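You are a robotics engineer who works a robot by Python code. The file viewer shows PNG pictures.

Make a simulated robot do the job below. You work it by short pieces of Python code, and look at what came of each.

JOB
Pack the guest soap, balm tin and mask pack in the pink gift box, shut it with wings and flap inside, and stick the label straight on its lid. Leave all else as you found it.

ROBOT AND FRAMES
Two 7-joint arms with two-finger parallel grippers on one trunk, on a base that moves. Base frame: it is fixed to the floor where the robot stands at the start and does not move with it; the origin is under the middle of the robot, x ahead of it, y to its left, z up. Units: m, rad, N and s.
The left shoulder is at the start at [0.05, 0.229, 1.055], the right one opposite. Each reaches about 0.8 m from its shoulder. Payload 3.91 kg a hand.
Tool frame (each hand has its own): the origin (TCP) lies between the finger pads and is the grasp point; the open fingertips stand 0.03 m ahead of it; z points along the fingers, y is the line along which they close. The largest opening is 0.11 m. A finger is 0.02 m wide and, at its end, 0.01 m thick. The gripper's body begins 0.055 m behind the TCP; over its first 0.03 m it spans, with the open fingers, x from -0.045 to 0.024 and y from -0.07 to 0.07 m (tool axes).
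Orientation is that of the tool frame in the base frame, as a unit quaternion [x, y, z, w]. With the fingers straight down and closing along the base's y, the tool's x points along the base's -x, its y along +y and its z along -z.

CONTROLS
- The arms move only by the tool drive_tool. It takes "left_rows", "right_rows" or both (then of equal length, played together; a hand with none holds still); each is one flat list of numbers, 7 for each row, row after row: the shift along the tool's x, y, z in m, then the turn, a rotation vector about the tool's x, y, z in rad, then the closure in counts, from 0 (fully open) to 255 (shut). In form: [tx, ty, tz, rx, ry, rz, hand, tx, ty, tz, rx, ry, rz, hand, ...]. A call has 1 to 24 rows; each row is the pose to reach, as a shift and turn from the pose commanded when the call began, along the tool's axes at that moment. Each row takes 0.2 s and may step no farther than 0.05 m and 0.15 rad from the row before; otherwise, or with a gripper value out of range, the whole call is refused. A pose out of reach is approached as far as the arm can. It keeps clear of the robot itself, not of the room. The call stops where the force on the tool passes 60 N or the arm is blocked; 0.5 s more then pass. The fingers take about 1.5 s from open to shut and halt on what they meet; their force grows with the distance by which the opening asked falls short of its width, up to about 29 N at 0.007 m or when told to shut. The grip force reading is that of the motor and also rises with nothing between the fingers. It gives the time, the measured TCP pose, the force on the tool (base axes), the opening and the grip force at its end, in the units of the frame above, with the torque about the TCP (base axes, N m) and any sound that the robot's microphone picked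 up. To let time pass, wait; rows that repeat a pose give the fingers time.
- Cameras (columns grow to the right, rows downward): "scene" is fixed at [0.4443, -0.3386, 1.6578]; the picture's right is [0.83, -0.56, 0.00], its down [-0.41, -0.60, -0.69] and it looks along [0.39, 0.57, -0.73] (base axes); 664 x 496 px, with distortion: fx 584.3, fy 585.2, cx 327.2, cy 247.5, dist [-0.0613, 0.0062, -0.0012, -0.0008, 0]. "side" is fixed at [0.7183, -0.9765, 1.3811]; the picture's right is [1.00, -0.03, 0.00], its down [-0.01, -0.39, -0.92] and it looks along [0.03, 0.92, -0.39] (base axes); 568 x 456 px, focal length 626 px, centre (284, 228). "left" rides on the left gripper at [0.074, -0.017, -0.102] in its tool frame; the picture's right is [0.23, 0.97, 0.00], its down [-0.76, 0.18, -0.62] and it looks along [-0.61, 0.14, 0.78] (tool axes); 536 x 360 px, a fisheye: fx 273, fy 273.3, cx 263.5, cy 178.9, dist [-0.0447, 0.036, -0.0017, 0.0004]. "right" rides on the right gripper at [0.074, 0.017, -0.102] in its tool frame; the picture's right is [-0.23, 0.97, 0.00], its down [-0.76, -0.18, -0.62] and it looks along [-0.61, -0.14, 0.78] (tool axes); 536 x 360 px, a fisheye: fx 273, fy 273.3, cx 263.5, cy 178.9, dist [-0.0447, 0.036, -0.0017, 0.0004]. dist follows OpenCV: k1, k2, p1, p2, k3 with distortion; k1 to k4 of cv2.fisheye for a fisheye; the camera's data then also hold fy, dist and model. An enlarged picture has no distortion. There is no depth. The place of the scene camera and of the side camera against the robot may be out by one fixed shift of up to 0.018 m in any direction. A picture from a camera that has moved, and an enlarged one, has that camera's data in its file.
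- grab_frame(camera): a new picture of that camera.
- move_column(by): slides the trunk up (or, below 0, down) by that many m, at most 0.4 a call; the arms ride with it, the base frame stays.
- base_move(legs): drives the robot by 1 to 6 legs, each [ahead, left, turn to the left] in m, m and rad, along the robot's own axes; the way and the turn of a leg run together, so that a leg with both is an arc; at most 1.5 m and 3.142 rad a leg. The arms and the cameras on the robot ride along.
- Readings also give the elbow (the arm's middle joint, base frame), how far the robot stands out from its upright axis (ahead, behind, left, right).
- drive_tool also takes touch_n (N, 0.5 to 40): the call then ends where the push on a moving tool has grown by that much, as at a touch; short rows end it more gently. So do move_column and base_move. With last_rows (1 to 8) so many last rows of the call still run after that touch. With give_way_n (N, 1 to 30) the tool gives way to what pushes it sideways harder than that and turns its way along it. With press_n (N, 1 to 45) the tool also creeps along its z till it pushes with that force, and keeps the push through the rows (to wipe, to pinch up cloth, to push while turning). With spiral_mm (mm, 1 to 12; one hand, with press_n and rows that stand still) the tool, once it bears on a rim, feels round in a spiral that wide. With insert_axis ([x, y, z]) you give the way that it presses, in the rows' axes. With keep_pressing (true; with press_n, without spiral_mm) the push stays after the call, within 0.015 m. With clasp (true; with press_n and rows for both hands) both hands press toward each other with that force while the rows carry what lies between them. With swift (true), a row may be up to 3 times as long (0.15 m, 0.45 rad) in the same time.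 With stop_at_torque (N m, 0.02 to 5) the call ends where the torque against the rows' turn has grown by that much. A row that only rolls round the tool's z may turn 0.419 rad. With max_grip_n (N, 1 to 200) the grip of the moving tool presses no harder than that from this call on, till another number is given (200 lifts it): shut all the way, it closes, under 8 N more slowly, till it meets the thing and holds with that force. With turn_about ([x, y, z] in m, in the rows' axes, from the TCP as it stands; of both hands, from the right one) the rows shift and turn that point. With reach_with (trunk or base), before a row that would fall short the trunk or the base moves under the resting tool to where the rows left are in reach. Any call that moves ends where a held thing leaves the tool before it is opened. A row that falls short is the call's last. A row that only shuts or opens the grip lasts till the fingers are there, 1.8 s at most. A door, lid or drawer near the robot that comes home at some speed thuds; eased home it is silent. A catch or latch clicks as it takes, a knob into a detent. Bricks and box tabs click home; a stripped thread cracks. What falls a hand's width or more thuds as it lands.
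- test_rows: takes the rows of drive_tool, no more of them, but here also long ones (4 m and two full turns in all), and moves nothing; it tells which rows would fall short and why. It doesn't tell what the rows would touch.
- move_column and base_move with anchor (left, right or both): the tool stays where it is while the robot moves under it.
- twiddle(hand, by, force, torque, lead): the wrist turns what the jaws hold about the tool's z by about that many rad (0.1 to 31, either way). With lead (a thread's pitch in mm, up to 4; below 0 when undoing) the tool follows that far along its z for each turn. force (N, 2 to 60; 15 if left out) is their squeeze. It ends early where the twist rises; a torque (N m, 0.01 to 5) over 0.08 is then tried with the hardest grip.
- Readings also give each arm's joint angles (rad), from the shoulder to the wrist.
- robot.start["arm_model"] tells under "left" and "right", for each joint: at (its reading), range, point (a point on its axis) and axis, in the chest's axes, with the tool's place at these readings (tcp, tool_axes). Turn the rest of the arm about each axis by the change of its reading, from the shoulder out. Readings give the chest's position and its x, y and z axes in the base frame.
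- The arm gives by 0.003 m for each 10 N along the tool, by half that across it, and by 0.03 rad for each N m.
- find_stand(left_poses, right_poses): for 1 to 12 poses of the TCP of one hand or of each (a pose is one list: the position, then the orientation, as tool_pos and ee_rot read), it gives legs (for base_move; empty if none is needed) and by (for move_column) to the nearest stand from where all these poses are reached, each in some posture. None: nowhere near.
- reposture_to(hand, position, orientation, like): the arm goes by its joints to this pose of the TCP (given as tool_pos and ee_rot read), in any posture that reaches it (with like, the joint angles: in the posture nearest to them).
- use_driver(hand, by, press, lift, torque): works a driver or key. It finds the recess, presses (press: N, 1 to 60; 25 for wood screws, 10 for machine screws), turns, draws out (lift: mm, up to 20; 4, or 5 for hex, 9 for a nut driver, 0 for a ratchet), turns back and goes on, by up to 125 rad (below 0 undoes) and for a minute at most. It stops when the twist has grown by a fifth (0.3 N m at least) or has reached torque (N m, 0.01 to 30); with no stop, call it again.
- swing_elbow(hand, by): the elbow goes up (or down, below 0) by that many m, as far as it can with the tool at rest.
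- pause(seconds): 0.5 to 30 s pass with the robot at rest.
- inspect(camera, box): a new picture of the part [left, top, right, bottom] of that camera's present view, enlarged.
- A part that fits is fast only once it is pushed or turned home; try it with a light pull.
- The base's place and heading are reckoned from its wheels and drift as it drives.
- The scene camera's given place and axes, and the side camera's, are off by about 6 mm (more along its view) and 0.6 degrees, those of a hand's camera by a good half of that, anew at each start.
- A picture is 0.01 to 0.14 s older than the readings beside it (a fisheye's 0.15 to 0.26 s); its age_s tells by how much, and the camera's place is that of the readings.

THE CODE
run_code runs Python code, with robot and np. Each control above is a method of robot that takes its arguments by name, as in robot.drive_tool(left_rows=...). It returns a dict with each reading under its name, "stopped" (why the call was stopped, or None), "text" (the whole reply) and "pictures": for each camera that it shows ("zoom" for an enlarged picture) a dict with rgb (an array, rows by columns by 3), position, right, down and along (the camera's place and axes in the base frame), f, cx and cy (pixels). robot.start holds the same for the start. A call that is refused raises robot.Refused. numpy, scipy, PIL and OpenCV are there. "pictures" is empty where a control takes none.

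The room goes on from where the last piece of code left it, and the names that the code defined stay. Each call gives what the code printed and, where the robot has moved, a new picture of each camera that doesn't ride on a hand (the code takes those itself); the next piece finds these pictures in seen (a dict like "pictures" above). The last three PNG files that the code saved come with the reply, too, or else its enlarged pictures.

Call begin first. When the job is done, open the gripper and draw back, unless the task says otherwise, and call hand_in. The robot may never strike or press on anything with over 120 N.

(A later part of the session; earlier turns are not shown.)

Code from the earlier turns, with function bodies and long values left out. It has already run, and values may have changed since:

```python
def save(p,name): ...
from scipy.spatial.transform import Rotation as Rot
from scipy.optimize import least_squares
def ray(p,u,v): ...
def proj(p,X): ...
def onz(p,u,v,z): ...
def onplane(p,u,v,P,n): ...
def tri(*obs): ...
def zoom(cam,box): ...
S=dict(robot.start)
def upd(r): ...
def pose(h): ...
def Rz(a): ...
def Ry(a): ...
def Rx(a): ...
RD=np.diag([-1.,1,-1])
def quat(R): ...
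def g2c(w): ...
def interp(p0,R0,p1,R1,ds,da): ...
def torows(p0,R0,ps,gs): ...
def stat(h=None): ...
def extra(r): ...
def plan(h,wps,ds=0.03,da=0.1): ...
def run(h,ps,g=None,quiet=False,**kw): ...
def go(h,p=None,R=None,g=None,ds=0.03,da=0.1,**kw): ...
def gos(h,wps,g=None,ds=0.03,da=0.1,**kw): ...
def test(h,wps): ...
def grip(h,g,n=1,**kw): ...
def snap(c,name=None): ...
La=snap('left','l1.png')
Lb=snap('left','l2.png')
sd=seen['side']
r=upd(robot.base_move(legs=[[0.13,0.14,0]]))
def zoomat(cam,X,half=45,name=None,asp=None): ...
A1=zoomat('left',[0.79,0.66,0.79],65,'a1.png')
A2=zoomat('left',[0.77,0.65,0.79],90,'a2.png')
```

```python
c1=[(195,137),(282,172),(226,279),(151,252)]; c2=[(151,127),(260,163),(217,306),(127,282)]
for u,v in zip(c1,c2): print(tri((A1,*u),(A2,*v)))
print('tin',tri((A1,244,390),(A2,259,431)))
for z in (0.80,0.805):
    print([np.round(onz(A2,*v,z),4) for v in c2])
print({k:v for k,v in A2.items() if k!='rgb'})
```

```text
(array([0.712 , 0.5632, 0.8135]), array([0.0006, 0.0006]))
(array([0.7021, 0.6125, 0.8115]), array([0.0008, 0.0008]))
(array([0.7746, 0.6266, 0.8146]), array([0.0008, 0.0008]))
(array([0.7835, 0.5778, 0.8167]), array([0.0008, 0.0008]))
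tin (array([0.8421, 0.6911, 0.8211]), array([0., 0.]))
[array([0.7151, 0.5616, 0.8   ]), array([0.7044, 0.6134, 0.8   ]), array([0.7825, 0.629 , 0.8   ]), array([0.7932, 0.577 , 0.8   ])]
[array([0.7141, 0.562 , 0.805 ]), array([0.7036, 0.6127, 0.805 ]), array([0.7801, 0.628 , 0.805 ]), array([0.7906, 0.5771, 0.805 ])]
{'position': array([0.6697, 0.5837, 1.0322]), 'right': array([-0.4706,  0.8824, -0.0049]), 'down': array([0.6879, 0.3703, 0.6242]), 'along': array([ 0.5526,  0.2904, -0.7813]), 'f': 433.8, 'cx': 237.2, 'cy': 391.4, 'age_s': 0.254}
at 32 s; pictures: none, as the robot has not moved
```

```python
go('left',[0.75,0.64,0.91],Rz(-50)@RD,da=0.14)
A3=zoomat('left',[0.77,0.63,0.80],100,'a3.png')
go('left',[0.70,0.60,0.89],Rz(75)@RD,da=0.14)
A4=zoomat('left',[0.77,0.63,0.80],110,'a4.png')
go('left',[0.64,0.60,0.86],Rz(12)@RD,da=0.14,g=255)
grip('left',255,2)
r=go('left',[0.64,0.60,0.79],None,ds=0.004,touch_n=3)
go('left',pose('left')[0]+[0,0,0.06])
```

```text
>> left joints allow a turn about the tool's z of: [2.094, -4.189]
left p [0.7504 0.6397 0.9095] z [-0.005  0.004 -1.   ] y [ 0.767  0.642 -0.001] F [-0.1, -0.7, 0.2] w 0.11 gf 0.0 q [-0.923, 2.021, 0.635, 1.372, 1.908, -1.311, -0.796] elb [0.4574, 0.6416, 1.168]
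   >> left joints allow a turn about the tool's z of: [4.538, -1.396]
left p [0.6994 0.5991 0.8903] z [ 0.002  0.001 -1.   ] y [-0.966  0.258 -0.001] F [-0.2, 0.1, 0.5] w 0.11 gf 0.1 q [-0.724, 1.895, 0.463, 1.7, 1.782, -1.26, 1.588] elb [0.4204, 0.661, 1.1638]
   >> left joints allow a turn about the tool's z of: [3.491, -2.443]
left p [0.6404 0.601  0.8598] z [ 0.004 -0.002 -1.   ] y [-0.211  0.978 -0.002] F [0.9, -0.2, -0.6] w 0.0001 gf 20.9 q [-0.539, 1.56, 0.389, 1.904, 1.511, -1.426, 0.545] elb [0.3511, 0.6802, 1.0922]
   >> left joints allow a turn about the tool's z of: [3.491, -2.443]
left p [0.6404 0.601  0.8596] z [ 0.004 -0.002 -1.   ] y [-0.213  0.977 -0.002] F [-0.4, -0.2, 0.0] w 0.0001 gf 21.3 q [-0.541, 1.562, 0.387, 1.904, 1.513, -1.424, 0.546] elb [0.3511, 0.6802, 1.0922]
   >> left joints allow a turn about the tool's z of: [3.491, -2.443] | stopped in row 9 (left hand): the force on the tool changed by as much as was asked; the commanded pose now lies on the row's line, as far along as the tool got
STOPPED stopped in row 9 (left hand): the force on the tool changed by as much as was asked; the commanded pose now lies on the row's line, as far along as the tool got
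left p [0.6403 0.6003 0.8305] z [ 0.004  0.    -1.   ] y [-0.213  0.977 -0.   ] F [0.0, -0.9, 0.1] w 0.0001 gf 21.2 q [-0.6, 1.614, 0.323, 1.885, 1.518, -1.292, 0.555] elb [0.3601, 0.6797, 1.1061]
   >> left joints allow a turn about the tool's z of: [3.491, -2.443]
left p [0.6386 0.5987 0.8889] z [ 0.006 -0.001 -1.   ] y [-0.213  0.977 -0.003] F [0.2, 0.0, -0.3] w 0.0001 gf 20.7 q [-0.456, 1.531, 0.429, 1.92, 1.529, -1.55, 0.546] elb [0.348, 0.6808, 1.0836]
at 44 s; pictures: scene, side, a3.png, a4.png
```

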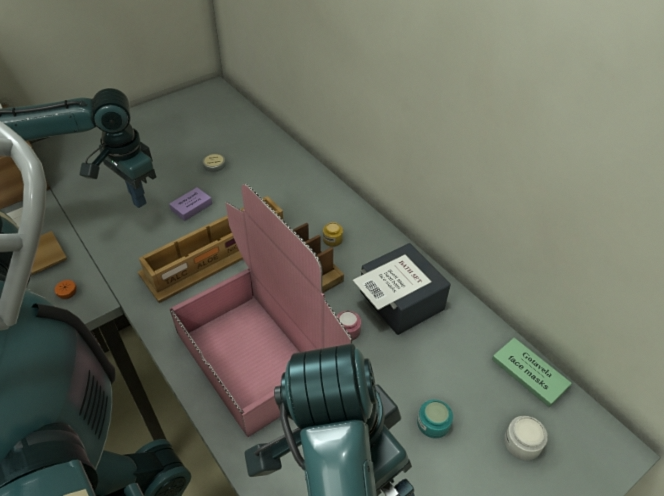

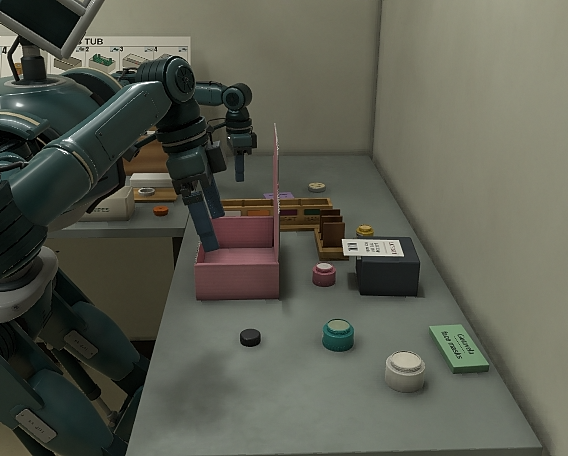

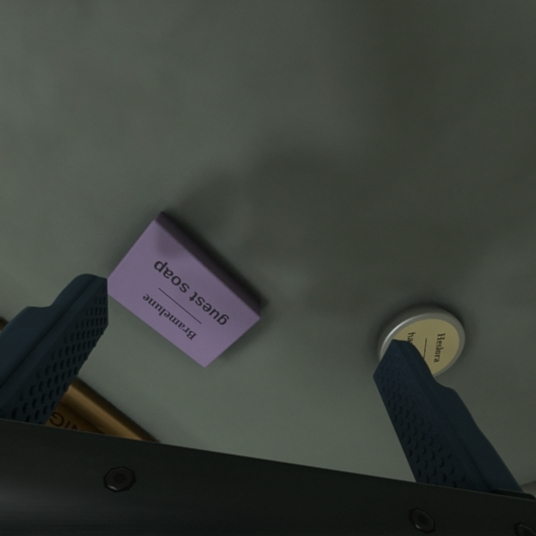

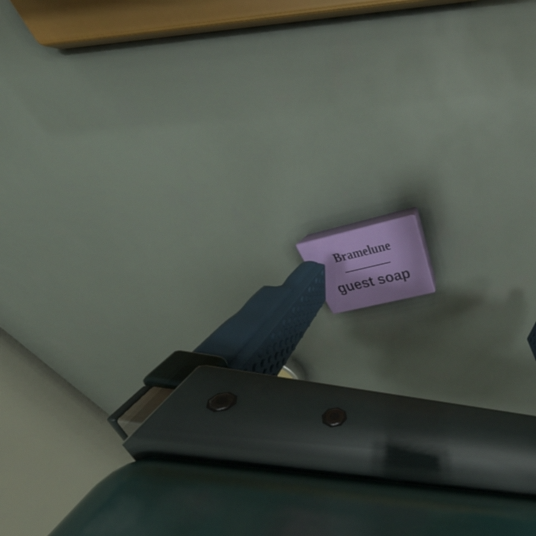

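```python
c3=[None,(156,219),(261,317),(204,367)]; c4=[(416,213),(436,291),(334,312),(296,243)]
P=[]
for i in range(4):
    ob=[(A1,*c1[i]),(A2,*c2[i]),(A4,*c4[i])]+([(A3,*c3[i])] if c3[i] else [])
    t=tri(*ob);print(t);P.append(t[0])
P=np.array(P); print(P.mean(0), np.degrees(np.arctan2(*(P[2]+P[3]-P[0]-P[1])[1::-1])), np.linalg.norm(P[0]-P[1]),np.linalg.norm(P[1]-P[2]))
print('tin',tri((A1,244,390),(A2,259,431),(A3,425,348)))
```

```text
(array([0.7114, 0.5632, 0.8147]), array([0.0005, 0.0008, 0.0003]))
(array([0.7007, 0.6139, 0.8109]), array([0.0012, 0.0028, 0.0013, 0.0042]))
(array([0.7738, 0.6265, 0.8151]), array([0.0003, 0.0013, 0.0019, 0.0028]))
(array([0.7813, 0.5772, 0.8184]), array([0.0004, 0.0019, 0.0031, 0.005 ]))
[0.7418   0.5952   0.814775] 10.537382484342194 0.051955942874708734 0.07429676978173416
tin (array([0.8495, 0.6958, 0.8129]), array([0.0004, 0.0006, 0.0008]))
at 44 s; pictures: none, as the robot has not moved
```

```python
go('left',[0.742,0.595,0.89],Rz(11)@RD,g=g2c(0.085))
grip('left',g2c(0.085))
r=go('left',[0.742,0.595,0.8345],Rz(11)@RD,ds=0.008,touch_n=5)
p=snap('left','l.png')
```

```text
>> left joints allow a turn about the tool's z of: [3.316, -2.967]
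left p [0.744  0.5931 0.89  ] z [-0.004 -0.002 -1.   ] y [-0.189  0.982 -0.002] F [0.2, 0.1, 0.2] w 0.085 gf 0.0 q [-0.864, 2.08, 0.501, 1.524, 1.946, -1.187, 0.398] elb [0.4682, 0.6354, 1.1863]
   >> left joints allow a turn about the tool's z of: [3.316, -2.967]
left p [0.7437 0.5932 0.8899] z [-0.002 -0.    -1.   ] y [-0.189  0.982  0.   ] F [-0.2, -0.4, 0.5] w 0.085 gf 0.0 q [-0.862, 2.08, 0.501, 1.525, 1.944, -1.187, 0.4] elb [0.4682, 0.6354, 1.1863]
   >> left joints allow a turn about the tool's z of: [3.316, -2.967]
left p [0.7394 0.5963 0.8357] z [-0.004 -0.002 -1.   ] y [-0.189  0.982 -0.002] F [0.3, -0.4, -0.1] w 0.085 gf 0.1 q [-1.0, 2.093, 0.494, 1.504, 1.93, -1.051, 0.394] elb [0.4813, 0.6353, 1.1692]
at 49 s; pictures: scene, side, l.png
```

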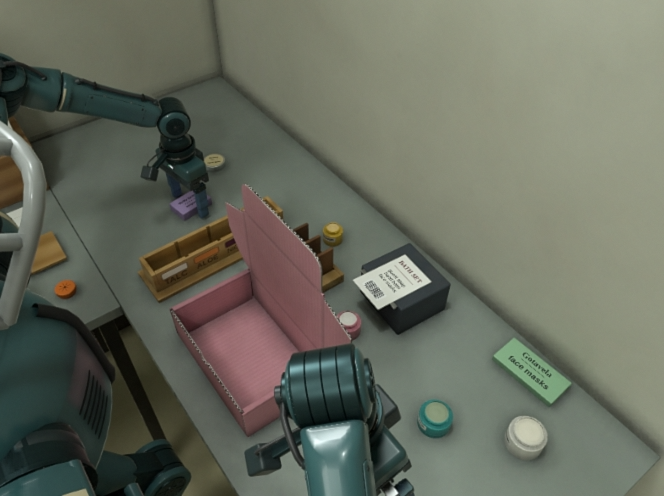

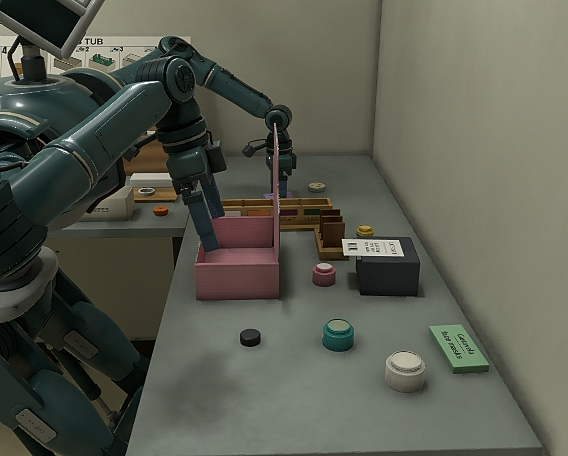

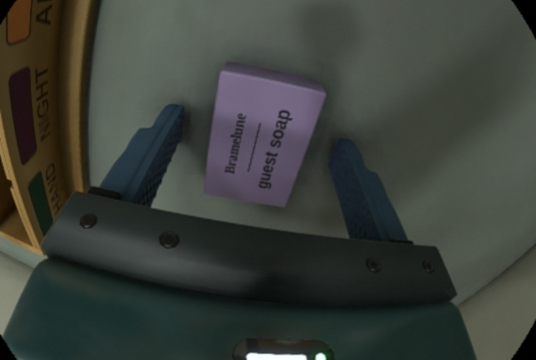

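```python
go('left',[0.742,0.595,0.8335],Rz(11)@RD,ds=0.003,touch_n=5)
grip('left',255,2,max_grip_n=15)
go('left',[0.742,0.595,0.98],None,ds=0.02)
p=snap('left','l1.png')
gos('left',[([0.63,0.48,0.99],Rz(5)@RD),([0.62,0.24,0.99],RD)])
B1=snap('left','l2.png')
```

```text
>> left joints allow a turn about the tool's z of: [3.316, -2.967]
left p [0.7429 0.5955 0.8327] z [-0.     0.004 -1.   ] y [-0.189  0.982  0.004] F [0.2, -0.2, 0.2] w 0.085 gf 0.1 q [-1.014, 2.105, 0.497, 1.497, 1.93, -1.038, 0.401] elb [0.4825, 0.6315, 1.1704]
   >> left joints allow a turn about the tool's z of: [3.316, -2.967]
left p [0.7428 0.5955 0.8328] z [ 0.006  0.003 -1.   ] y [-0.185  0.983  0.001] F [0.3, 0.2, 0.3] w 0.0499 gf 13.9 q [-1.012, 2.1, 0.496, 1.501, 1.927, -1.035, 0.4] elb [0.4813, 0.6322, 1.1698]
   >> left joints allow a turn about the tool's z of: [3.316, -2.967]
left p [0.7436 0.5966 0.98  ] z [ 0.006  0.003 -1.   ] y [-0.185  0.983  0.001] F [-0.5, -0.6, -0.6] w 0.0497 gf 13.7 q [-0.667, 2.091, 0.518, 1.499, 1.99, -1.395, 0.375] elb [0.4468, 0.631, 1.2124]
   >> left joints allow a turn about the tool's z of: [4.363, -1.571]
left p [0.6216 0.2386 0.9917] z [-0.006 -0.    -1.   ] y [-0.008  1.     0.   ] F [-0.1, -1.0, -1.1] w 0.0497 gf 14.2 q [-0.925, 2.564, 1.19, 2.14, 2.037, -1.307, 1.403] elb [0.5536, 0.5236, 1.2537]
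at 57 s; pictures: scene, side, l1.png, l2.png
```

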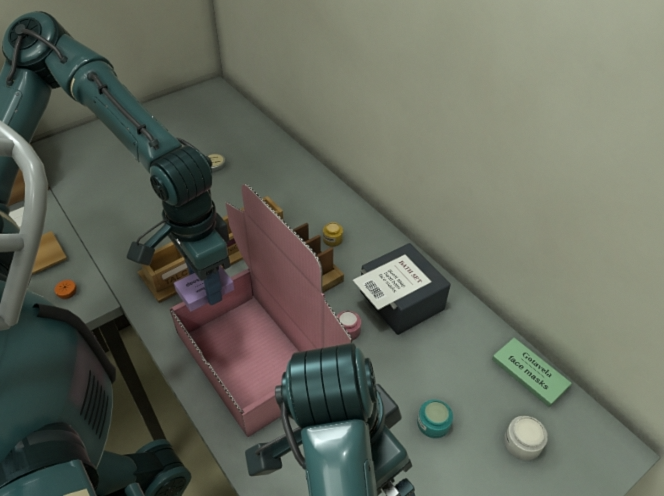

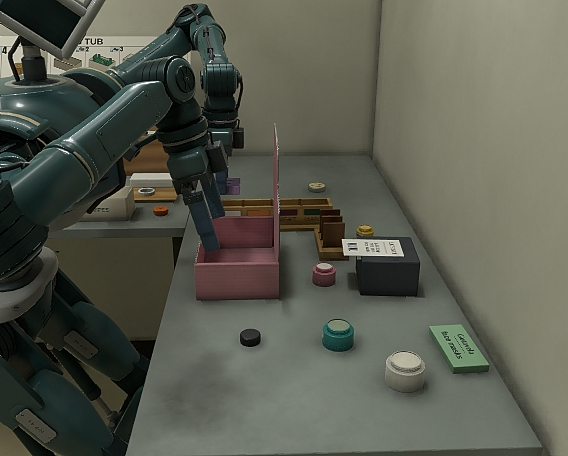

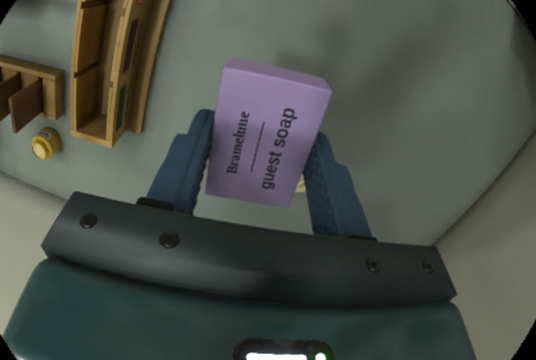

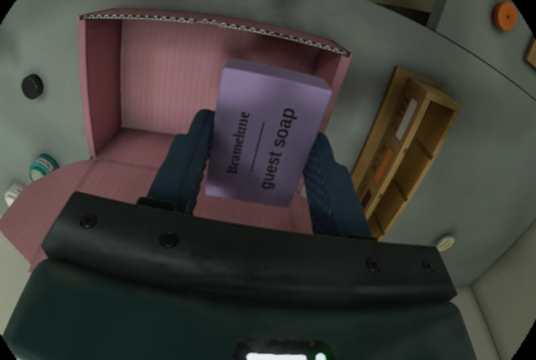

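```python
print('FR',tri((B1,80,16),(La,133,9)),'FL',tri((B1,351,54),(La,311,32)),'BR',tri((B1,91,158),(La,140,98)))
for z in (0.87,0.875,0.88):
    print(z,[np.round(onz(B1,*u,z),4) for u in [(80,16),(351,54),(91,158)]], [np.round(onz(La,*u,z),4) for u in [(133,9),(311,32),(140,98),(283,119)]])
print(onz(B1,121,128,0.803))
```

```text
FR (array([0.5768, 0.0705, 0.8837]), array([0.0008, 0.0008])) FL (array([0.5712, 0.3004, 0.8801]), array([0.0005, 0.0005])) BR (array([0.7255, 0.0745, 0.8857]), array([0.0014, 0.0014]))
0.87 [array([0.5782, 0.0614, 0.87  ]), array([0.5726, 0.3046, 0.87  ]), array([0.7369, 0.064 , 0.87  ])] [array([0.5826, 0.063 , 0.87  ]), array([0.5745, 0.3021, 0.87  ]), array([0.7407, 0.0663, 0.87  ]), array([0.7318, 0.3079, 0.87  ])]
0.875 [array([0.5775, 0.065 , 0.875 ]), array([0.572 , 0.3028, 0.875 ]), array([0.7327, 0.0676, 0.875 ])] [array([0.5807, 0.0655, 0.875 ]), array([0.5727, 0.301 , 0.875 ]), array([0.7365, 0.0688, 0.875 ]), array([0.7277, 0.3068, 0.875 ])]
0.88 [array([0.5768, 0.0686, 0.88  ]), array([0.5715, 0.301 , 0.88  ]), array([0.7285, 0.0711, 0.88  ])] [array([0.5788, 0.068 , 0.88  ]), array([0.5709, 0.3   , 0.88  ]), array([0.7322, 0.0712, 0.88  ]), array([0.7236, 0.3057, 0.88  ])]
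[0.7326834  0.07440019 0.803     ]
at 57 s; pictures: none, as the robot has not moved
```

```python
RB=Rz(1.3)@RD
test('left',[([0.668,0.243,0.96],RB),([0.668,0.243,0.836],RB)])
gos('left',[([0.668,0.243,0.96],RB),([0.668,0.243,0.90],RB)],ds=0.02)
p=snap('left','l1.png')
r=go('left',[0.670,0.243,0.825],RB,ds=0.005,touch_n=3)
p=snap('left','l2.png')
```

```text
left hand would fall short: row 2 (row 2: joint 1, 2 at its end (1 is at the shoulder); short by 0.094 m and 0.0 rad; another posture of the arm reaches the last pose; with reach_with the robot looks for a place from which the rows are in reach)
   >> left hand out of reach, approached as far as the arm can: row 5 (row 5: joint 1, 2 at its end (1 is at the shoulder); short by 0.009 m and 0.0 rad) | left joints allow a turn about the tool's z of: [4.363, -1.571]
OFF TARGET [0.0005 0.0028 0.0284]
left p [0.6685 0.2458 0.9284] z [ 0.002 -0.002 -1.   ] y [-0.018  1.    -0.002] F [0.2, 0.6, -1.4] w 0.0497 gf 14.0 q [-1.164, 2.56, 1.185, 2.026, 1.817, -1.29, 1.363] elb [0.586, 0.5213, 1.1961]
   >> left hand out of reach, approached as far as the arm can: row 2 (row 2: joint 1, 2 at its end (1 is at the shoulder); short by 0.005 m and 0.0 rad) | left joints allow a turn about the tool's z of: [4.363, -1.571]
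OFF TARGET [-0.0024  0.0022  0.0989]
left p [0.6676 0.2452 0.9239] z [ 0.008 -0.006 -1.   ] y [-0.016  1.    -0.006] F [-1.0, 0.5, -1.2] w 0.0497 gf 14.3 q [-1.169, 2.557, 1.176, 2.035, 1.798, -1.274, 1.368] elb [0.5801, 0.5252, 1.197]
at 59 s; pictures: scene, side, l1.png, l2.png
```

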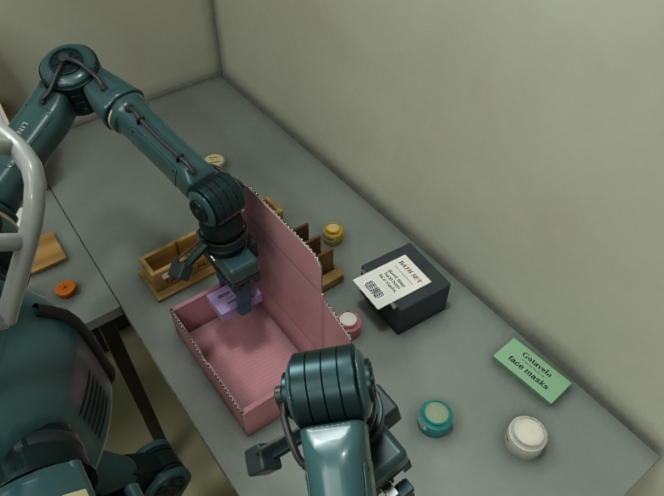

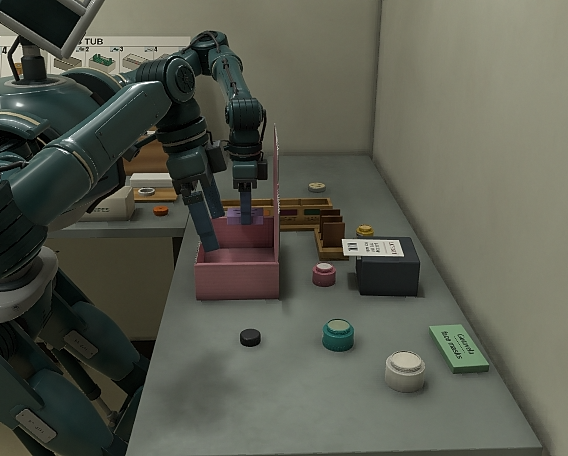

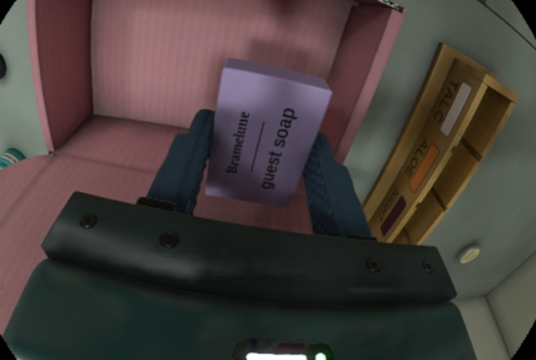

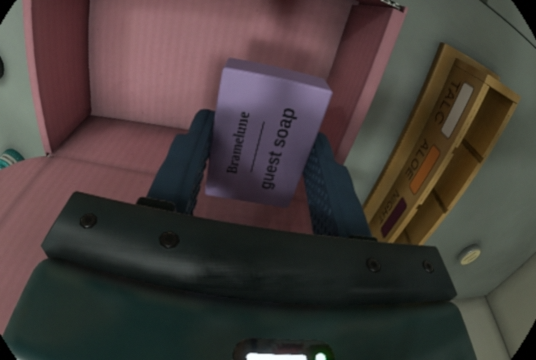

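```python
AM=robot.start['arm_model']
def chest():
    return np.array(S['chest position'],float),np.array(S['chest axes'],float).T
def fk(h,q,ch=None):
    m=AM[h]; c,C=ch if ch is not None else chest()
    R=np.eye(3);t=np.zeros(3);pts=[]
    for i in range(7):
        a=np.array(m['axis'][i]);a=a/np.linalg.norm(a);p=np.array(m['point'][i])
        pts.append(R@p+t)
        Ri=Rot.from_rotvec(a*(q[i]-m['at'][i])).as_matrix()
        t=R@(p-Ri@p)+t; R=R@Ri
    T=np.array(m['tool_axes']).T
    return c+C@(R@np.array(m['tcp'])+t),C@R@T,[c+C@x for x in pts]
def ik(h,p,R,q0,ch=None,w=0.01,mid=0.0):
    rg=np.array(AM[h]['range']); q0=np.clip(q0,rg[:,0]+.011,rg[:,1]-.011); qm=rg.mean(1)
    def f(q):
        pp,RR,_=fk(h,q,ch)
        return np.r_[(pp-p)*10,Rot.from_matrix(R.T@RR).as_rotvec()*2,w*(q-q0),mid*((q-qm)/(rg[:,1]-rg[:,0])*2)**3]
    s=least_squares(f,q0,bounds=(rg[:,0]+.01,rg[:,1]-.01),max_nfev=60)
    pp,RR,pts=fk(h,s.x,ch)
    return s.x,np.linalg.norm(pp-p)+0.2*np.linalg.norm(Rot.from_matrix(R.T@RR).as_rotvec()),pts
def iks(h,p,R,n=25,ch=None,show=True):
    rg=np.array(AM[h]['range']); out=[]; rs=np.random.RandomState(0)
    for i in range(n):
        q0=rs.uniform(rg[:,0],rg[:,1])
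        q,e,pts=ik(h,np.array(p,float),R,q0,ch,w=0.001,mid=0.03)
        if e<0.003 and not any(np.abs(q-o[0]).max()<0.3 for o in out):
            out.append((q,np.minimum(q-rg[:,0],rg[:,1]-q).min(),pts[3]))
    out.sort(key=lambda o:-o[1])
    if show:
        for o in out[:8]: print('  ',np.round(o[0],2),'margin %.2f'%o[1],'elbow',np.round(o[2],3))
    return out
import time
t=time.time()
print(fk('left',S['left_joint angles'])[0],pose('left')[0],fk('right',S['right_joint angles'])[0],pose('right')[0])
for P_,R_ in [([0.67,0.243,0.836],RB),([0.62,0.30,0.99],RB),([0.85,0.696,0.835],Rz(30)@Ry(-15)@RD)]:
    print(P_); iks('left',P_,R_,n=16)
print(time.time()-t)
```

```text
[0.66691735 0.24505637 0.92268041] [0.6676 0.2452 0.9239] [ 0.63075196 -0.13935672  1.05614084] [ 0.6312 -0.1377  1.0587]
[0.67, 0.243, 0.836]
   [ 1.56  0.6  -1.8   1.99 -1.67  1.36 -1.73] margin 0.53 elbow [0.599 0.528 1.089]
   [ 1.51  0.61 -1.74  1.99  1.45 -1.41  1.41] margin 0.53 elbow [0.597 0.53  1.077]
[0.62, 0.3, 0.99]
   [ 2.    0.85 -1.73  2.22 -1.25  1.54 -1.78] margin 0.29 elbow [0.534 0.588 1.184]
   [-0.75  2.4   0.97  2.22 -1.08  1.25 -1.9 ] margin 0.16 elbow [0.504 0.564 1.264]
[0.85, 0.696, 0.835]
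   [ 1.24  0.98 -1.23  0.88  1.28 -1.27  0.42] margin 0.74 elbow [0.513 0.615 1.041]
   [ 1.34  0.13  1.42  0.88 -1.16 -1.33 -0.49] margin 0.54 elbow [0.63  0.429 1.028]
   [1.49 0.14 1.73 0.88 1.67 1.18 2.61] margin 0.40 elbow [0.636 0.43  1.068]
   [ 1.39  1.   -1.53  0.88 -1.68  1.18 -2.7 ] margin 0.30 elbow [0.515 0.617 1.063]
5.517751455307007
at 59 s; pictures: none, as the robot has not moved
```

```python
gos('left',[([0.65,0.26,0.99],RB),([0.62,0.45,1.0],RB),([0.64,0.58,1.0],RB)],ds=0.03)
q=np.array(S['left_joint angles'])
ql,e,pts=ik('left',np.array([0.64,0.58,1.0]),RB,np.array([1.9,1.3,-1.7,1.9,1.5,-1.6,0.5]))
print(np.round(ql,2),e,pts[3])
for s in np.linspace(0,1,7):
    f_=fk('left',q+(ql-q)*s); print(np.round(f_[0],3),np.round(f_[1][:,2],2),np.round(f_[2][3],3))
```

```text
>> left joints allow a turn about the tool's z of: [3.316, -2.443]
left p [0.6397 0.5805 1.0002] z [-0.006  0.002 -1.   ] y [-0.026  1.     0.002] F [0.0, -0.6, 0.0] w 0.0497 gf 13.6 q [-0.613, 1.641, 0.88, 1.913, 1.719, -1.805, 0.433] elb [0.3637, 0.6793, 1.1169]
[ 1.95  1.52 -1.66  1.91  1.69 -1.84  0.43] 2.2793802840242063e-06 [0.36755593 0.6764144  1.10722274]
[0.639 0.579 0.999] [-0.  0. -1.] [0.364 0.676 1.118]
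[0.632 0.589 0.999] [-0. -0. -1.] [0.355 0.677 1.115]
[0.628 0.593 0.996] [-0.   -0.02 -1.  ] [0.35  0.678 1.109]
[0.629 0.591 0.993] [-0.   -0.03 -1.  ] [0.35  0.678 1.102]
[0.632 0.587 0.991] [-0.   -0.04 -1.  ] [0.356 0.678 1.099]
[0.637 0.582 0.994] [-0.   -0.03 -1.  ] [0.362 0.677 1.1  ]
[0.64 0.58 1.  ] [ 0.  0. -1.] [0.368 0.676 1.107]
at 63 s; pictures: scene, side
```

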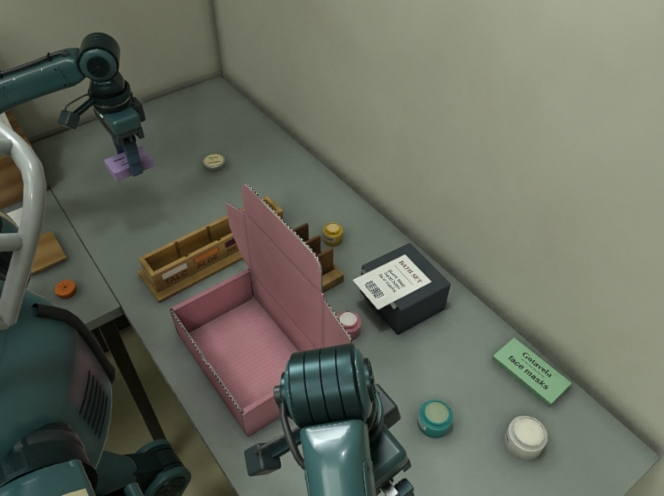

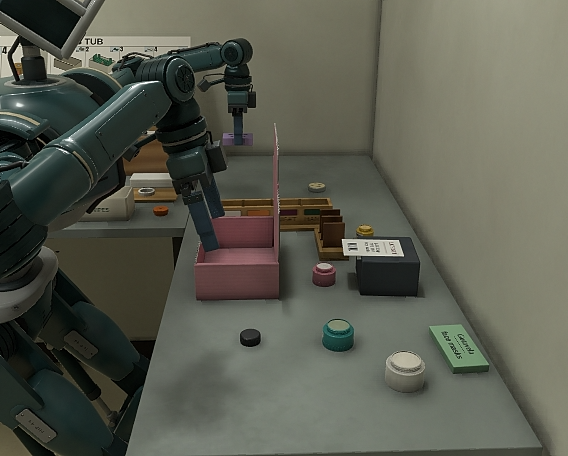

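```python
r=upd(robot.reposture_to(hand='left',position=[0.64,0.58,1.0],orientation=quat(RB),like=[float(x) for x in ql])); extra(r); stat('left')
t=test('left',[([0.62,0.45,0.98],RB),([0.65,0.26,0.96],RB),([0.668,0.243,0.93],RB),([0.668,0.243,0.836],RB)])
```

```text
left p [0.64   0.5795 1.0004] z [ 0.002  0.    -1.   ] y [-0.026  1.    -0.   ] F [0.2, -0.8, -0.5] w 0.0497 gf 13.6 q [-0.923, 1.635, 1.225, 1.908, 1.709, -1.84, 0.436] elb [0.3696, 0.6795, 1.1089]
left hand would fall short: row 4 (row 4: joint 1, 2 at its end (1 is at the shoulder); short by 0.083 m and 0.0 rad; another posture of the arm reaches the last pose; with reach_with the robot looks for a place from which the rows are in reach)
at 68 s; pictures: scene, side
```

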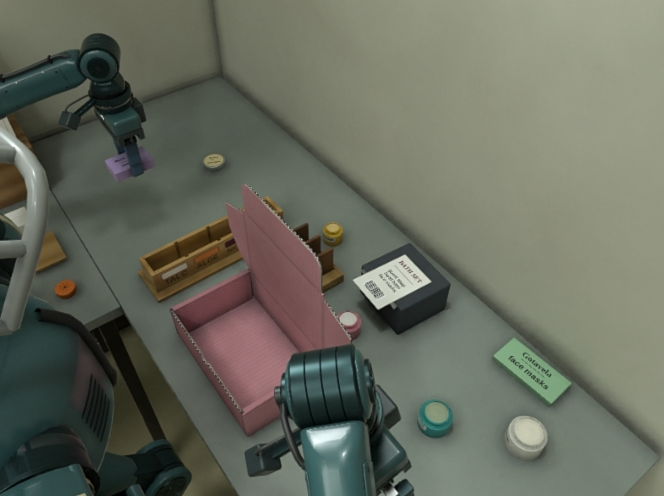

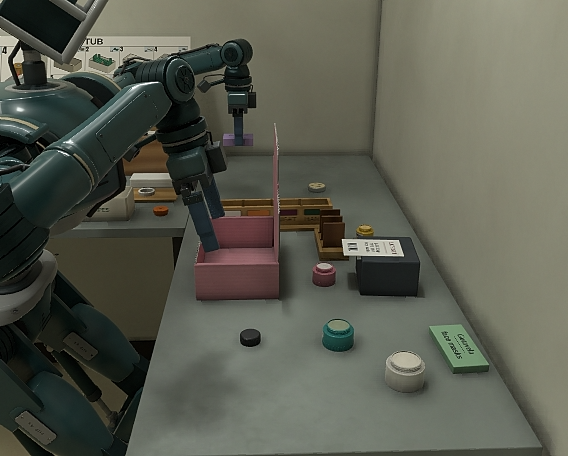

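```python
q=np.array(S['left_joint angles'])
Pt=np.array([0.68,0.53,0.99])
ql,e,pts=ik('left',Pt,RB,np.array([1.7,1.1,-1.6,1.9,1.5,-1.6,0.7]))
print(np.round(ql,2),e,pts[3])
for s in np.linspace(0,1,7):
    f_=fk('left',q+(ql-q)*s); print(np.round(f_[0],3),np.round(f_[1][:,2],2),np.round(f_[2][3],3))
r=upd(robot.reposture_to(hand='left',position=list(Pt),orientation=quat(RB),like=[float(x) for x in ql])); extra(r); stat('left')
t=test('left',[([0.62,0.45,0.98],RB),([0.65,0.26,0.96],RB),([0.668,0.243,0.93],RB),([0.668,0.243,0.836],RB)])
```

```text
[ 1.79  1.34 -1.53  1.88  1.7  -1.8   0.58] 2.56697965435467e-06 [0.42170632 0.66719396 1.11047211]
[0.64  0.581 1.001] [ 0.  0. -1.] [0.368 0.678 1.108]
[0.632 0.593 0.993] [ 0.   -0.03 -1.  ] [0.354 0.68  1.1  ]
[0.631 0.591 0.98 ] [ 0.   -0.08 -1.  ] [0.352 0.68  1.085]
[0.64  0.576 0.97 ] [ 0.   -0.12 -0.99] [0.363 0.679 1.072]
[0.655 0.555 0.967] [-0.   -0.13 -0.99] [0.384 0.676 1.069]
[0.67  0.536 0.974] [-0.01 -0.09 -1.  ] [0.407 0.672 1.082]
[0.68 0.53 0.99] [ 0.  0. -1.] [0.422 0.667 1.11 ]
Traceback (most recent call last):
  File "code22", line 8, in <module>
    r=upd(robot.reposture_to(hand='left',position=list(Pt),orientation=quat(RB),like=[float(x) for x in ql])); extra(r); stat('left')
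          ~~~~~~~~~~~~~~~~~~^^^^^^^^^^^^^^^^^^^^^^^^^^^^^^^^^^^^^^^^^^^^^^^^^^^^^^^^^^^^^^^^^^^^^^^^^^^^^^^^
Refused: it found no way there; nothing moved
at 68 s; pictures: scene, side
```

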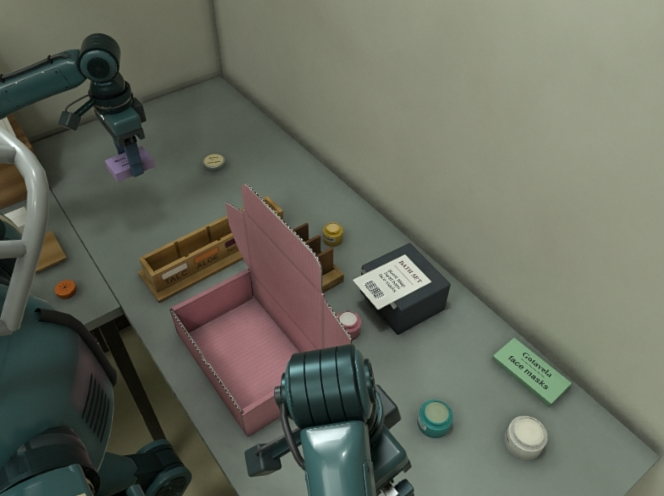

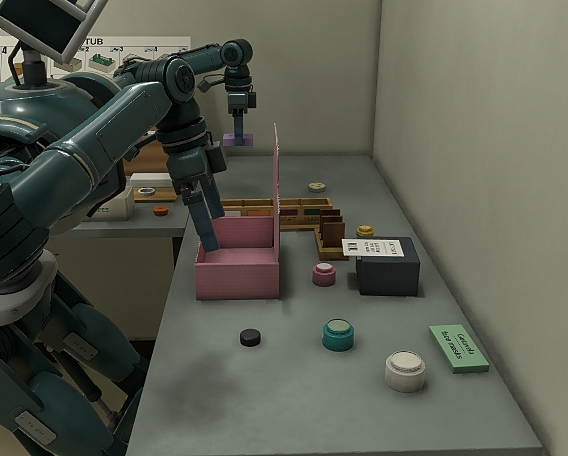

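```python
go('left',[0.68,0.56,0.91],RB)
r=upd(robot.swing_elbow(hand='left',by=-0.15)); extra(r); stat('left')
t=test('left',[([0.66,0.52,0.96],RB),([0.65,0.26,0.96],RB),([0.668,0.243,0.93],RB),([0.668,0.243,0.836],RB)])
```

```text
>> left joints allow a turn about the tool's z of: [3.316, -2.443]
left p [0.6818 0.5596 0.9102] z [-0.002 -0.    -1.   ] y [-0.018  1.     0.   ] F [0.2, 0.2, 0.1] w 0.0497 gf 13.5 q [-0.883, 1.78, 0.815, 1.859, 1.677, -1.459, 0.457] elb [0.4033, 0.6673, 1.1302]
   >> left hand out of reach, approached as far as the arm can: row 1
left p [0.6817 0.5597 0.9104] z [-0.002  0.002 -1.   ] y [-0.016  1.     0.002] F [-0.4, 0.7, -0.3] w 0.0497 gf 14.1 q [-1.044, 1.756, 1.009, 1.859, 1.648, -1.506, 0.459] elb [0.404, 0.6703, 1.12]
left hand would fall short: row 4 (row 4: joint 1, 2 at its end (1 is at the shoulder); short by 0.082 m and 0.0 rad; another posture of the arm reaches the last pose; with reach_with the robot looks for a place from which the rows are in reach)
at 70 s; pictures: scene, side
```

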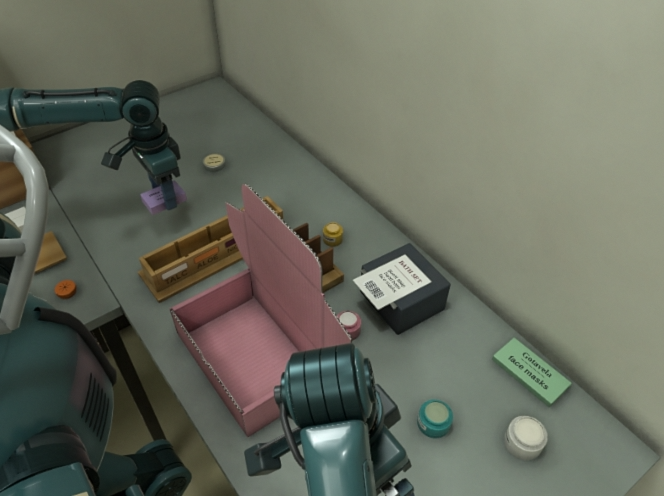

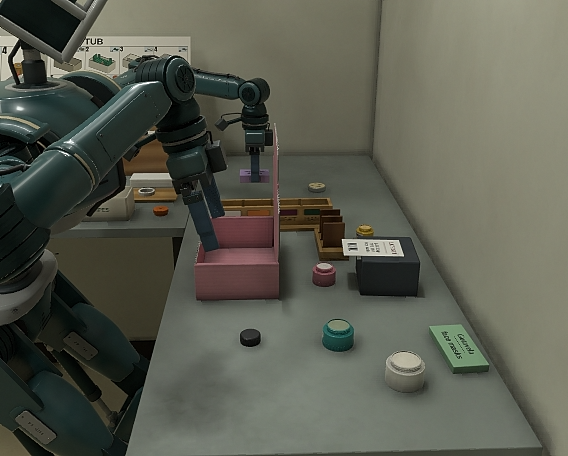

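```python
go('left',[0.615,0.60,0.90],RB)
r=upd(robot.swing_elbow(hand='left',by=-0.12)); extra(r); stat('left')
t=test('left',[([0.68,0.56,0.92],RB),([0.66,0.52,0.96],RB),([0.65,0.26,0.96],RB),([0.668,0.243,0.93],RB),([0.668,0.243,0.836],RB)])
```

```text
>> left joints allow a turn about the tool's z of: [3.316, -2.618]
left p [0.6135 0.6012 0.9003] z [-0.002 -0.    -1.   ] y [-0.024  1.     0.   ] F [-0.6, 0.4, -0.5] w 0.0497 gf 14.3 q [-0.899, 1.45, 0.976, 1.998, 1.532, -1.669, 0.353] elb [0.3257, 0.6753, 1.0639]
   >> left hand out of reach, approached as far as the arm can: row 1
left p [0.6135 0.6013 0.8998] z [-0.002 -0.002 -1.   ] y [-0.024  1.    -0.002] F [0.3, 0.1, -0.6] w 0.0497 gf 13.9 q [-0.082, 1.178, 0.389, 1.997, 1.312, -1.99, 0.302] elb [0.3444, 0.6581, 0.9716]
every row is in reach
at 73 s; pictures: scene, side
```

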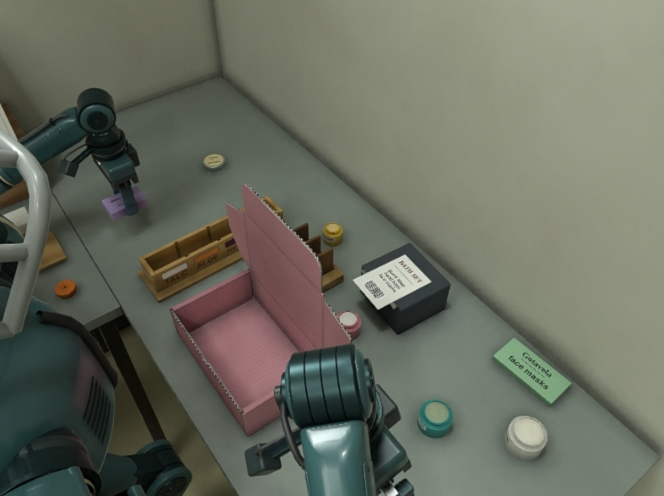

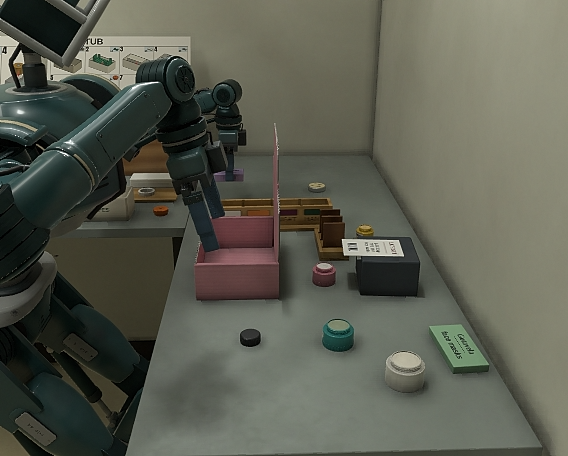

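```python
r=gos('left',[([0.68,0.56,0.92],RB),([0.66,0.52,0.96],RB),([0.65,0.26,0.96],RB),([0.668,0.243,0.93],RB)],ds=0.025)
if not r['stopped']:
    r=go('left',[0.669,0.243,0.87],RB,ds=0.015)
    r=go('left',[0.669,0.243,0.825],RB,ds=0.004,touch_n=3)
p=snap('left','l2.png')
```

```text
>> left joints allow a turn about the tool's z of: [4.363, -1.571]
left p [0.6687 0.2425 0.9281] z [ 0.006 -0.002 -1.   ] y [-0.026  1.    -0.002] F [0.7, -0.1, -0.4] w 0.0497 gf 14.0 q [1.506, 0.614, -1.391, 2.019, 1.581, -1.717, 1.426] elb [0.5975, 0.5316, 1.0742]
   >> left joints allow a turn about the tool's z of: [4.363, -1.571]
left p [0.6673 0.2421 0.8718] z [-0.002  0.002 -1.   ] y [-0.024  1.     0.002] F [-0.5, 1.4, -1.3] w 0.0497 gf 13.7 q [1.428, 0.621, -1.484, 2.019, 1.47, -1.627, 1.415] elb [0.5941, 0.5326, 1.0468]
   >> left joints allow a turn about the tool's z of: [4.363, -1.571] | stopped in row 11 (left hand): the force on the tool changed by as much as was asked; the commanded pose now lies on the row's line, as far along as the tool got
STOPPED stopped in row 11 (left hand): the force on the tool changed by as much as was asked; the commanded pose now lies on the row's line, as far along as the tool got
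left p [0.6692 0.2444 0.8362] z [-0.002  0.002 -1.   ] y [-0.024  1.     0.002] F [-0.6, -0.4, 0.2] w 0.0497 gf 13.7 q [1.365, 0.623, -1.525, 1.998, 1.389, -1.574, 1.396] elb [0.5883, 0.5349, 1.0315]
at 81 s; pictures: scene, side, l2.png
```

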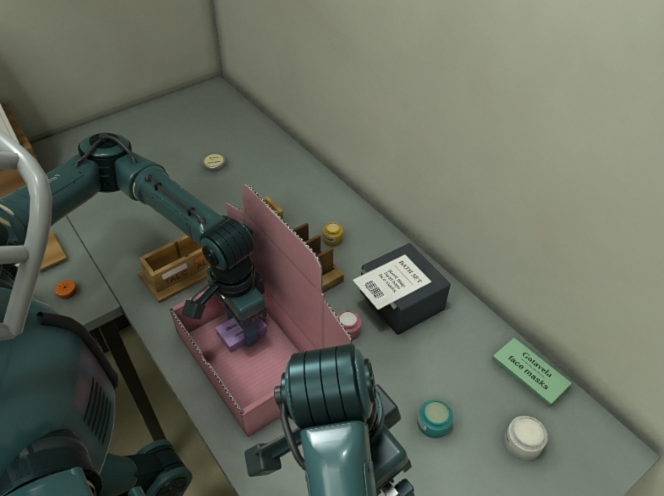

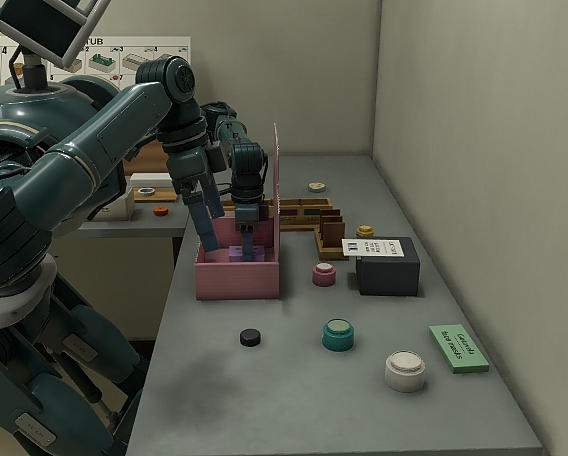

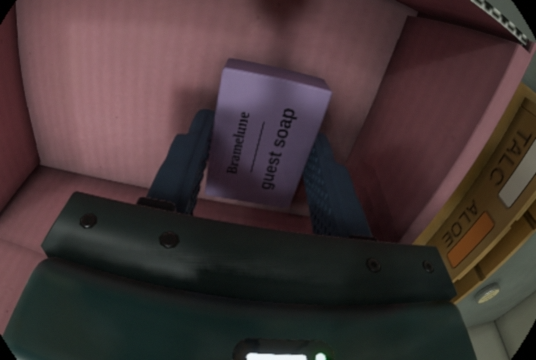

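```python
grip('left',g2c(0.062),2)
go('left',[0.667,0.244,0.96],RB,ds=0.015)
B2=snap('left','l1.png')
RT=Rz(30)@Ry(-18)@RD
t=test('left',[([0.65,0.30,0.97],RB),([0.66,0.50,0.97],RB),([0.78,0.64,0.93],RT),([0.84,0.69,0.835],RT)])
```

```text
>> left joints allow a turn about the tool's z of: [4.363, -1.571]
left p [0.6692 0.2444 0.8361] z [-0.     0.002 -1.   ] y [-0.016  1.     0.002] F [0.0, -0.3, -0.2] w 0.0624 gf 0.1 q [1.365, 0.623, -1.525, 1.998, 1.389, -1.574, 1.388] elb [0.5883, 0.5349, 1.0315]
   >> left joints allow a turn about the tool's z of: [4.363, -1.571]
left p [0.6668 0.2425 0.9599] z [-0.002  0.002 -1.   ] y [-0.024  1.     0.002] F [-1.3, 0.5, 0.0] w 0.0624 gf 0.1 q [1.564, 0.6, -1.337, 2.0, 1.663, -1.784, 1.433] elb [0.6003, 0.5294, 1.0878]
every row is in reach
at 84 s; pictures: scene, side, l1.png
```

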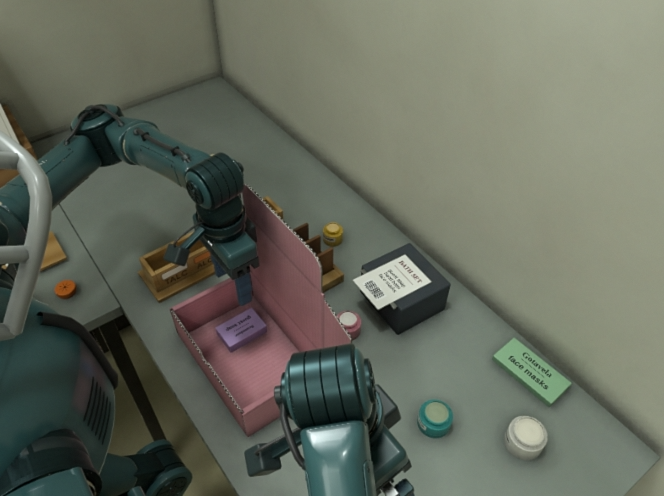

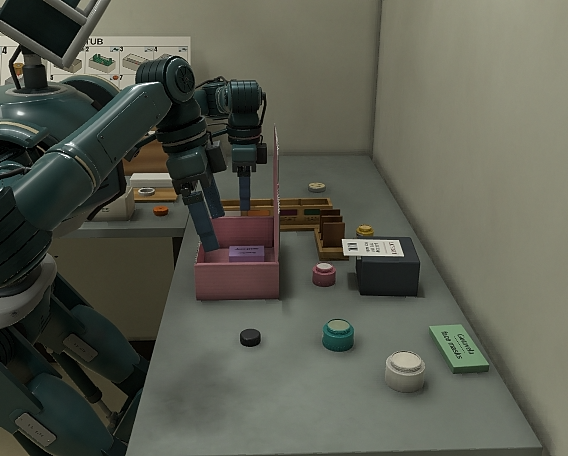

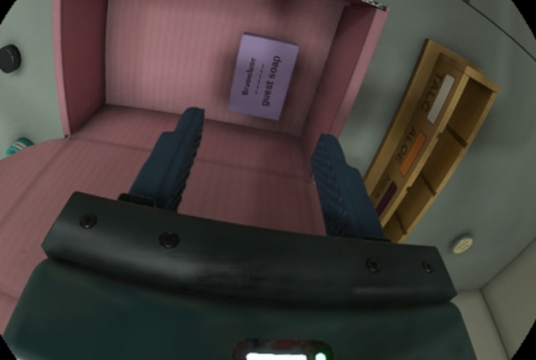

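```python
RT=Rz(32)@Ry(-12)@RD
def tcp_for(tip,R,d=0.03): return np.array(tip,float)-R[:,2]*d
tip=np.array([0.8495,0.6958,0.804])
t=test('left',[([0.65,0.30,0.97],RB),([0.66,0.50,0.97],RB),(tcp_for(tip,RT,0.10),RT),(tcp_for(tip,RT),RT)])
r=gos('left',[([0.65,0.30,0.97],RB),([0.66,0.50,0.97],RB),(tcp_for(tip,RT,0.10),RT)],g=g2c(0.08))
T1=zoomat('left',tip,70,'t1.png')
print(proj(T1,[0.8495,0.6958,0.813]))
```

```text
every row is in reach
   >> left joints allow a turn about the tool's z of: [3.491, -2.443]
left p [0.8306 0.6846 0.9012] z [ 0.175  0.106 -0.979] y [-0.529  0.848 -0.003] F [0.2, 0.5, 0.1] w 0.0805 gf 0.1 q [1.424, 1.065, -1.311, 1.03, 1.344, -1.463, 0.511] elb [0.4994, 0.6309, 1.0668]
[[267.10903383 310.71188222]]
at 89 s; pictures: scene, side, t1.png
```

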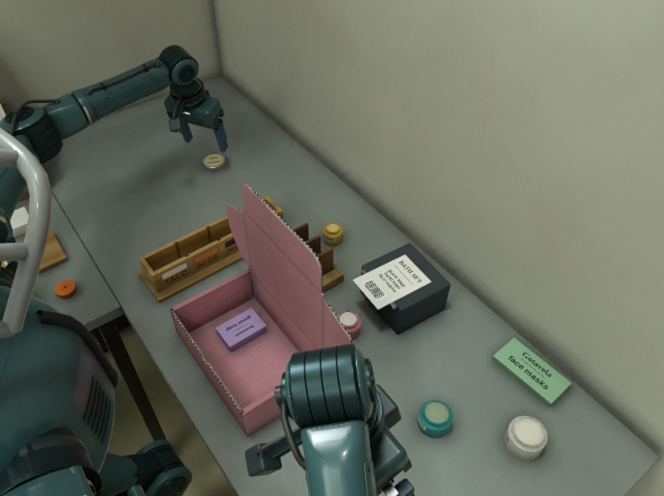

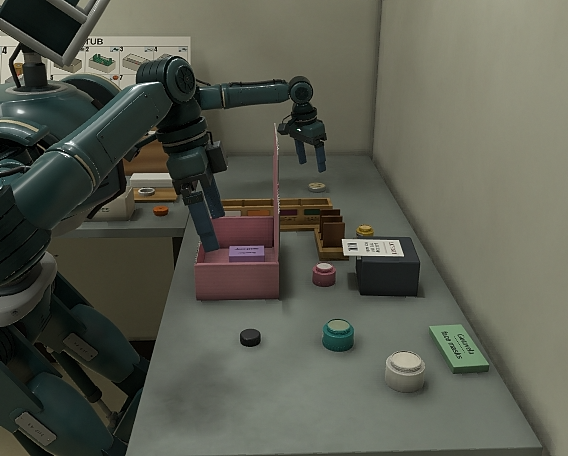

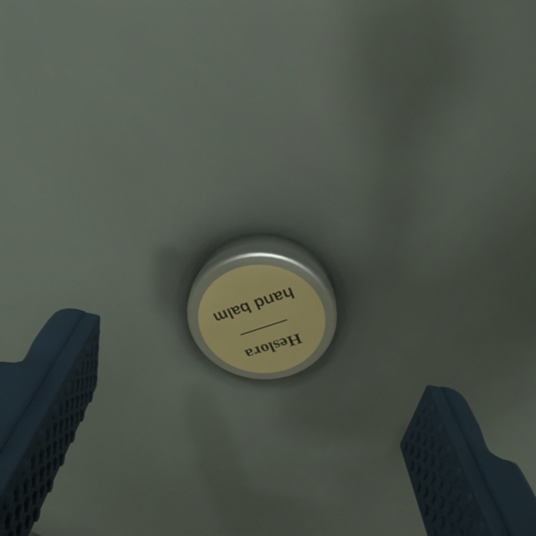

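```python
X,e=tri((A1,244,390),(A2,259,431),(A3,425,348),(T1,262,319)); print(X,e)
c=onz(T1,262,319,0.814); print(c, np.linalg.norm(onz(T1,187,315,0.812)-onz(T1,337,315,0.812)))
tip=np.array([c[0]-0.001,c[1]-0.0005,0.8045])
go('left',tcp_for(tip,RT,0.05),RT,ds=0.015)
r=go('left',tcp_for(tip,RT),RT,ds=0.004,touch_n=4)
p=snap('left','l1.png')
grip('left',255,2,max_grip_n=15)
go('left',pose('left')[0]+[-0.02,-0.012,0.08],None,ds=0.015)
p=snap('left','l2.png')
```

```text
[0.8522 0.697  0.8106] [0.0012 0.0012 0.001  0.0021]
[0.85266482 0.69649075 0.814     ] 0.05244930823649321
   >> left joints allow a turn about the tool's z of: [3.491, -2.443]
left p [0.8445 0.6915 0.8538] z [ 0.176  0.106 -0.979] y [-0.529  0.848 -0.003] F [-0.8, -0.4, 0.0] w 0.0805 gf 0.1 q [1.344, 0.991, -1.309, 0.894, 1.342, -1.36, 0.456] elb [0.5156, 0.6179, 1.0509]
   >> left joints allow a turn about the tool's z of: [3.491, -2.443]
left p [0.846  0.6932 0.8343] z [ 0.181  0.117 -0.976] y [-0.537  0.844  0.001] F [0.2, -0.4, -0.1] w 0.0805 gf 0.1 q [1.306, 0.979, -1.307, 0.876, 1.335, -1.314, 0.463] elb [0.5166, 0.6166, 1.0399]
   >> left joints allow a turn about the tool's z of: [3.491, -2.443]
left p [0.846  0.6932 0.8343] z [ 0.181  0.117 -0.976] y [-0.537  0.844  0.001] F [-0.2, -0.2, 1.4] w 0.0505 gf 14.2 q [1.306, 0.979, -1.307, 0.876, 1.335, -1.314, 0.463] elb [0.5166, 0.6166, 1.0399]
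   >> left joints allow a turn about the tool's z of: [3.491, -2.443]
left p [0.8241 0.683  0.9142] z [ 0.18   0.114 -0.977] y [-0.537  0.844  0.   ] F [0.8, 0.0, -0.6] w 0.0505 gf 14.0 q [1.445, 1.098, -1.312, 1.094, 1.339, -1.491, 0.548] elb [0.4925, 0.637, 1.073]
at 95 s; pictures: scene, side, l1.png, l2.png
```

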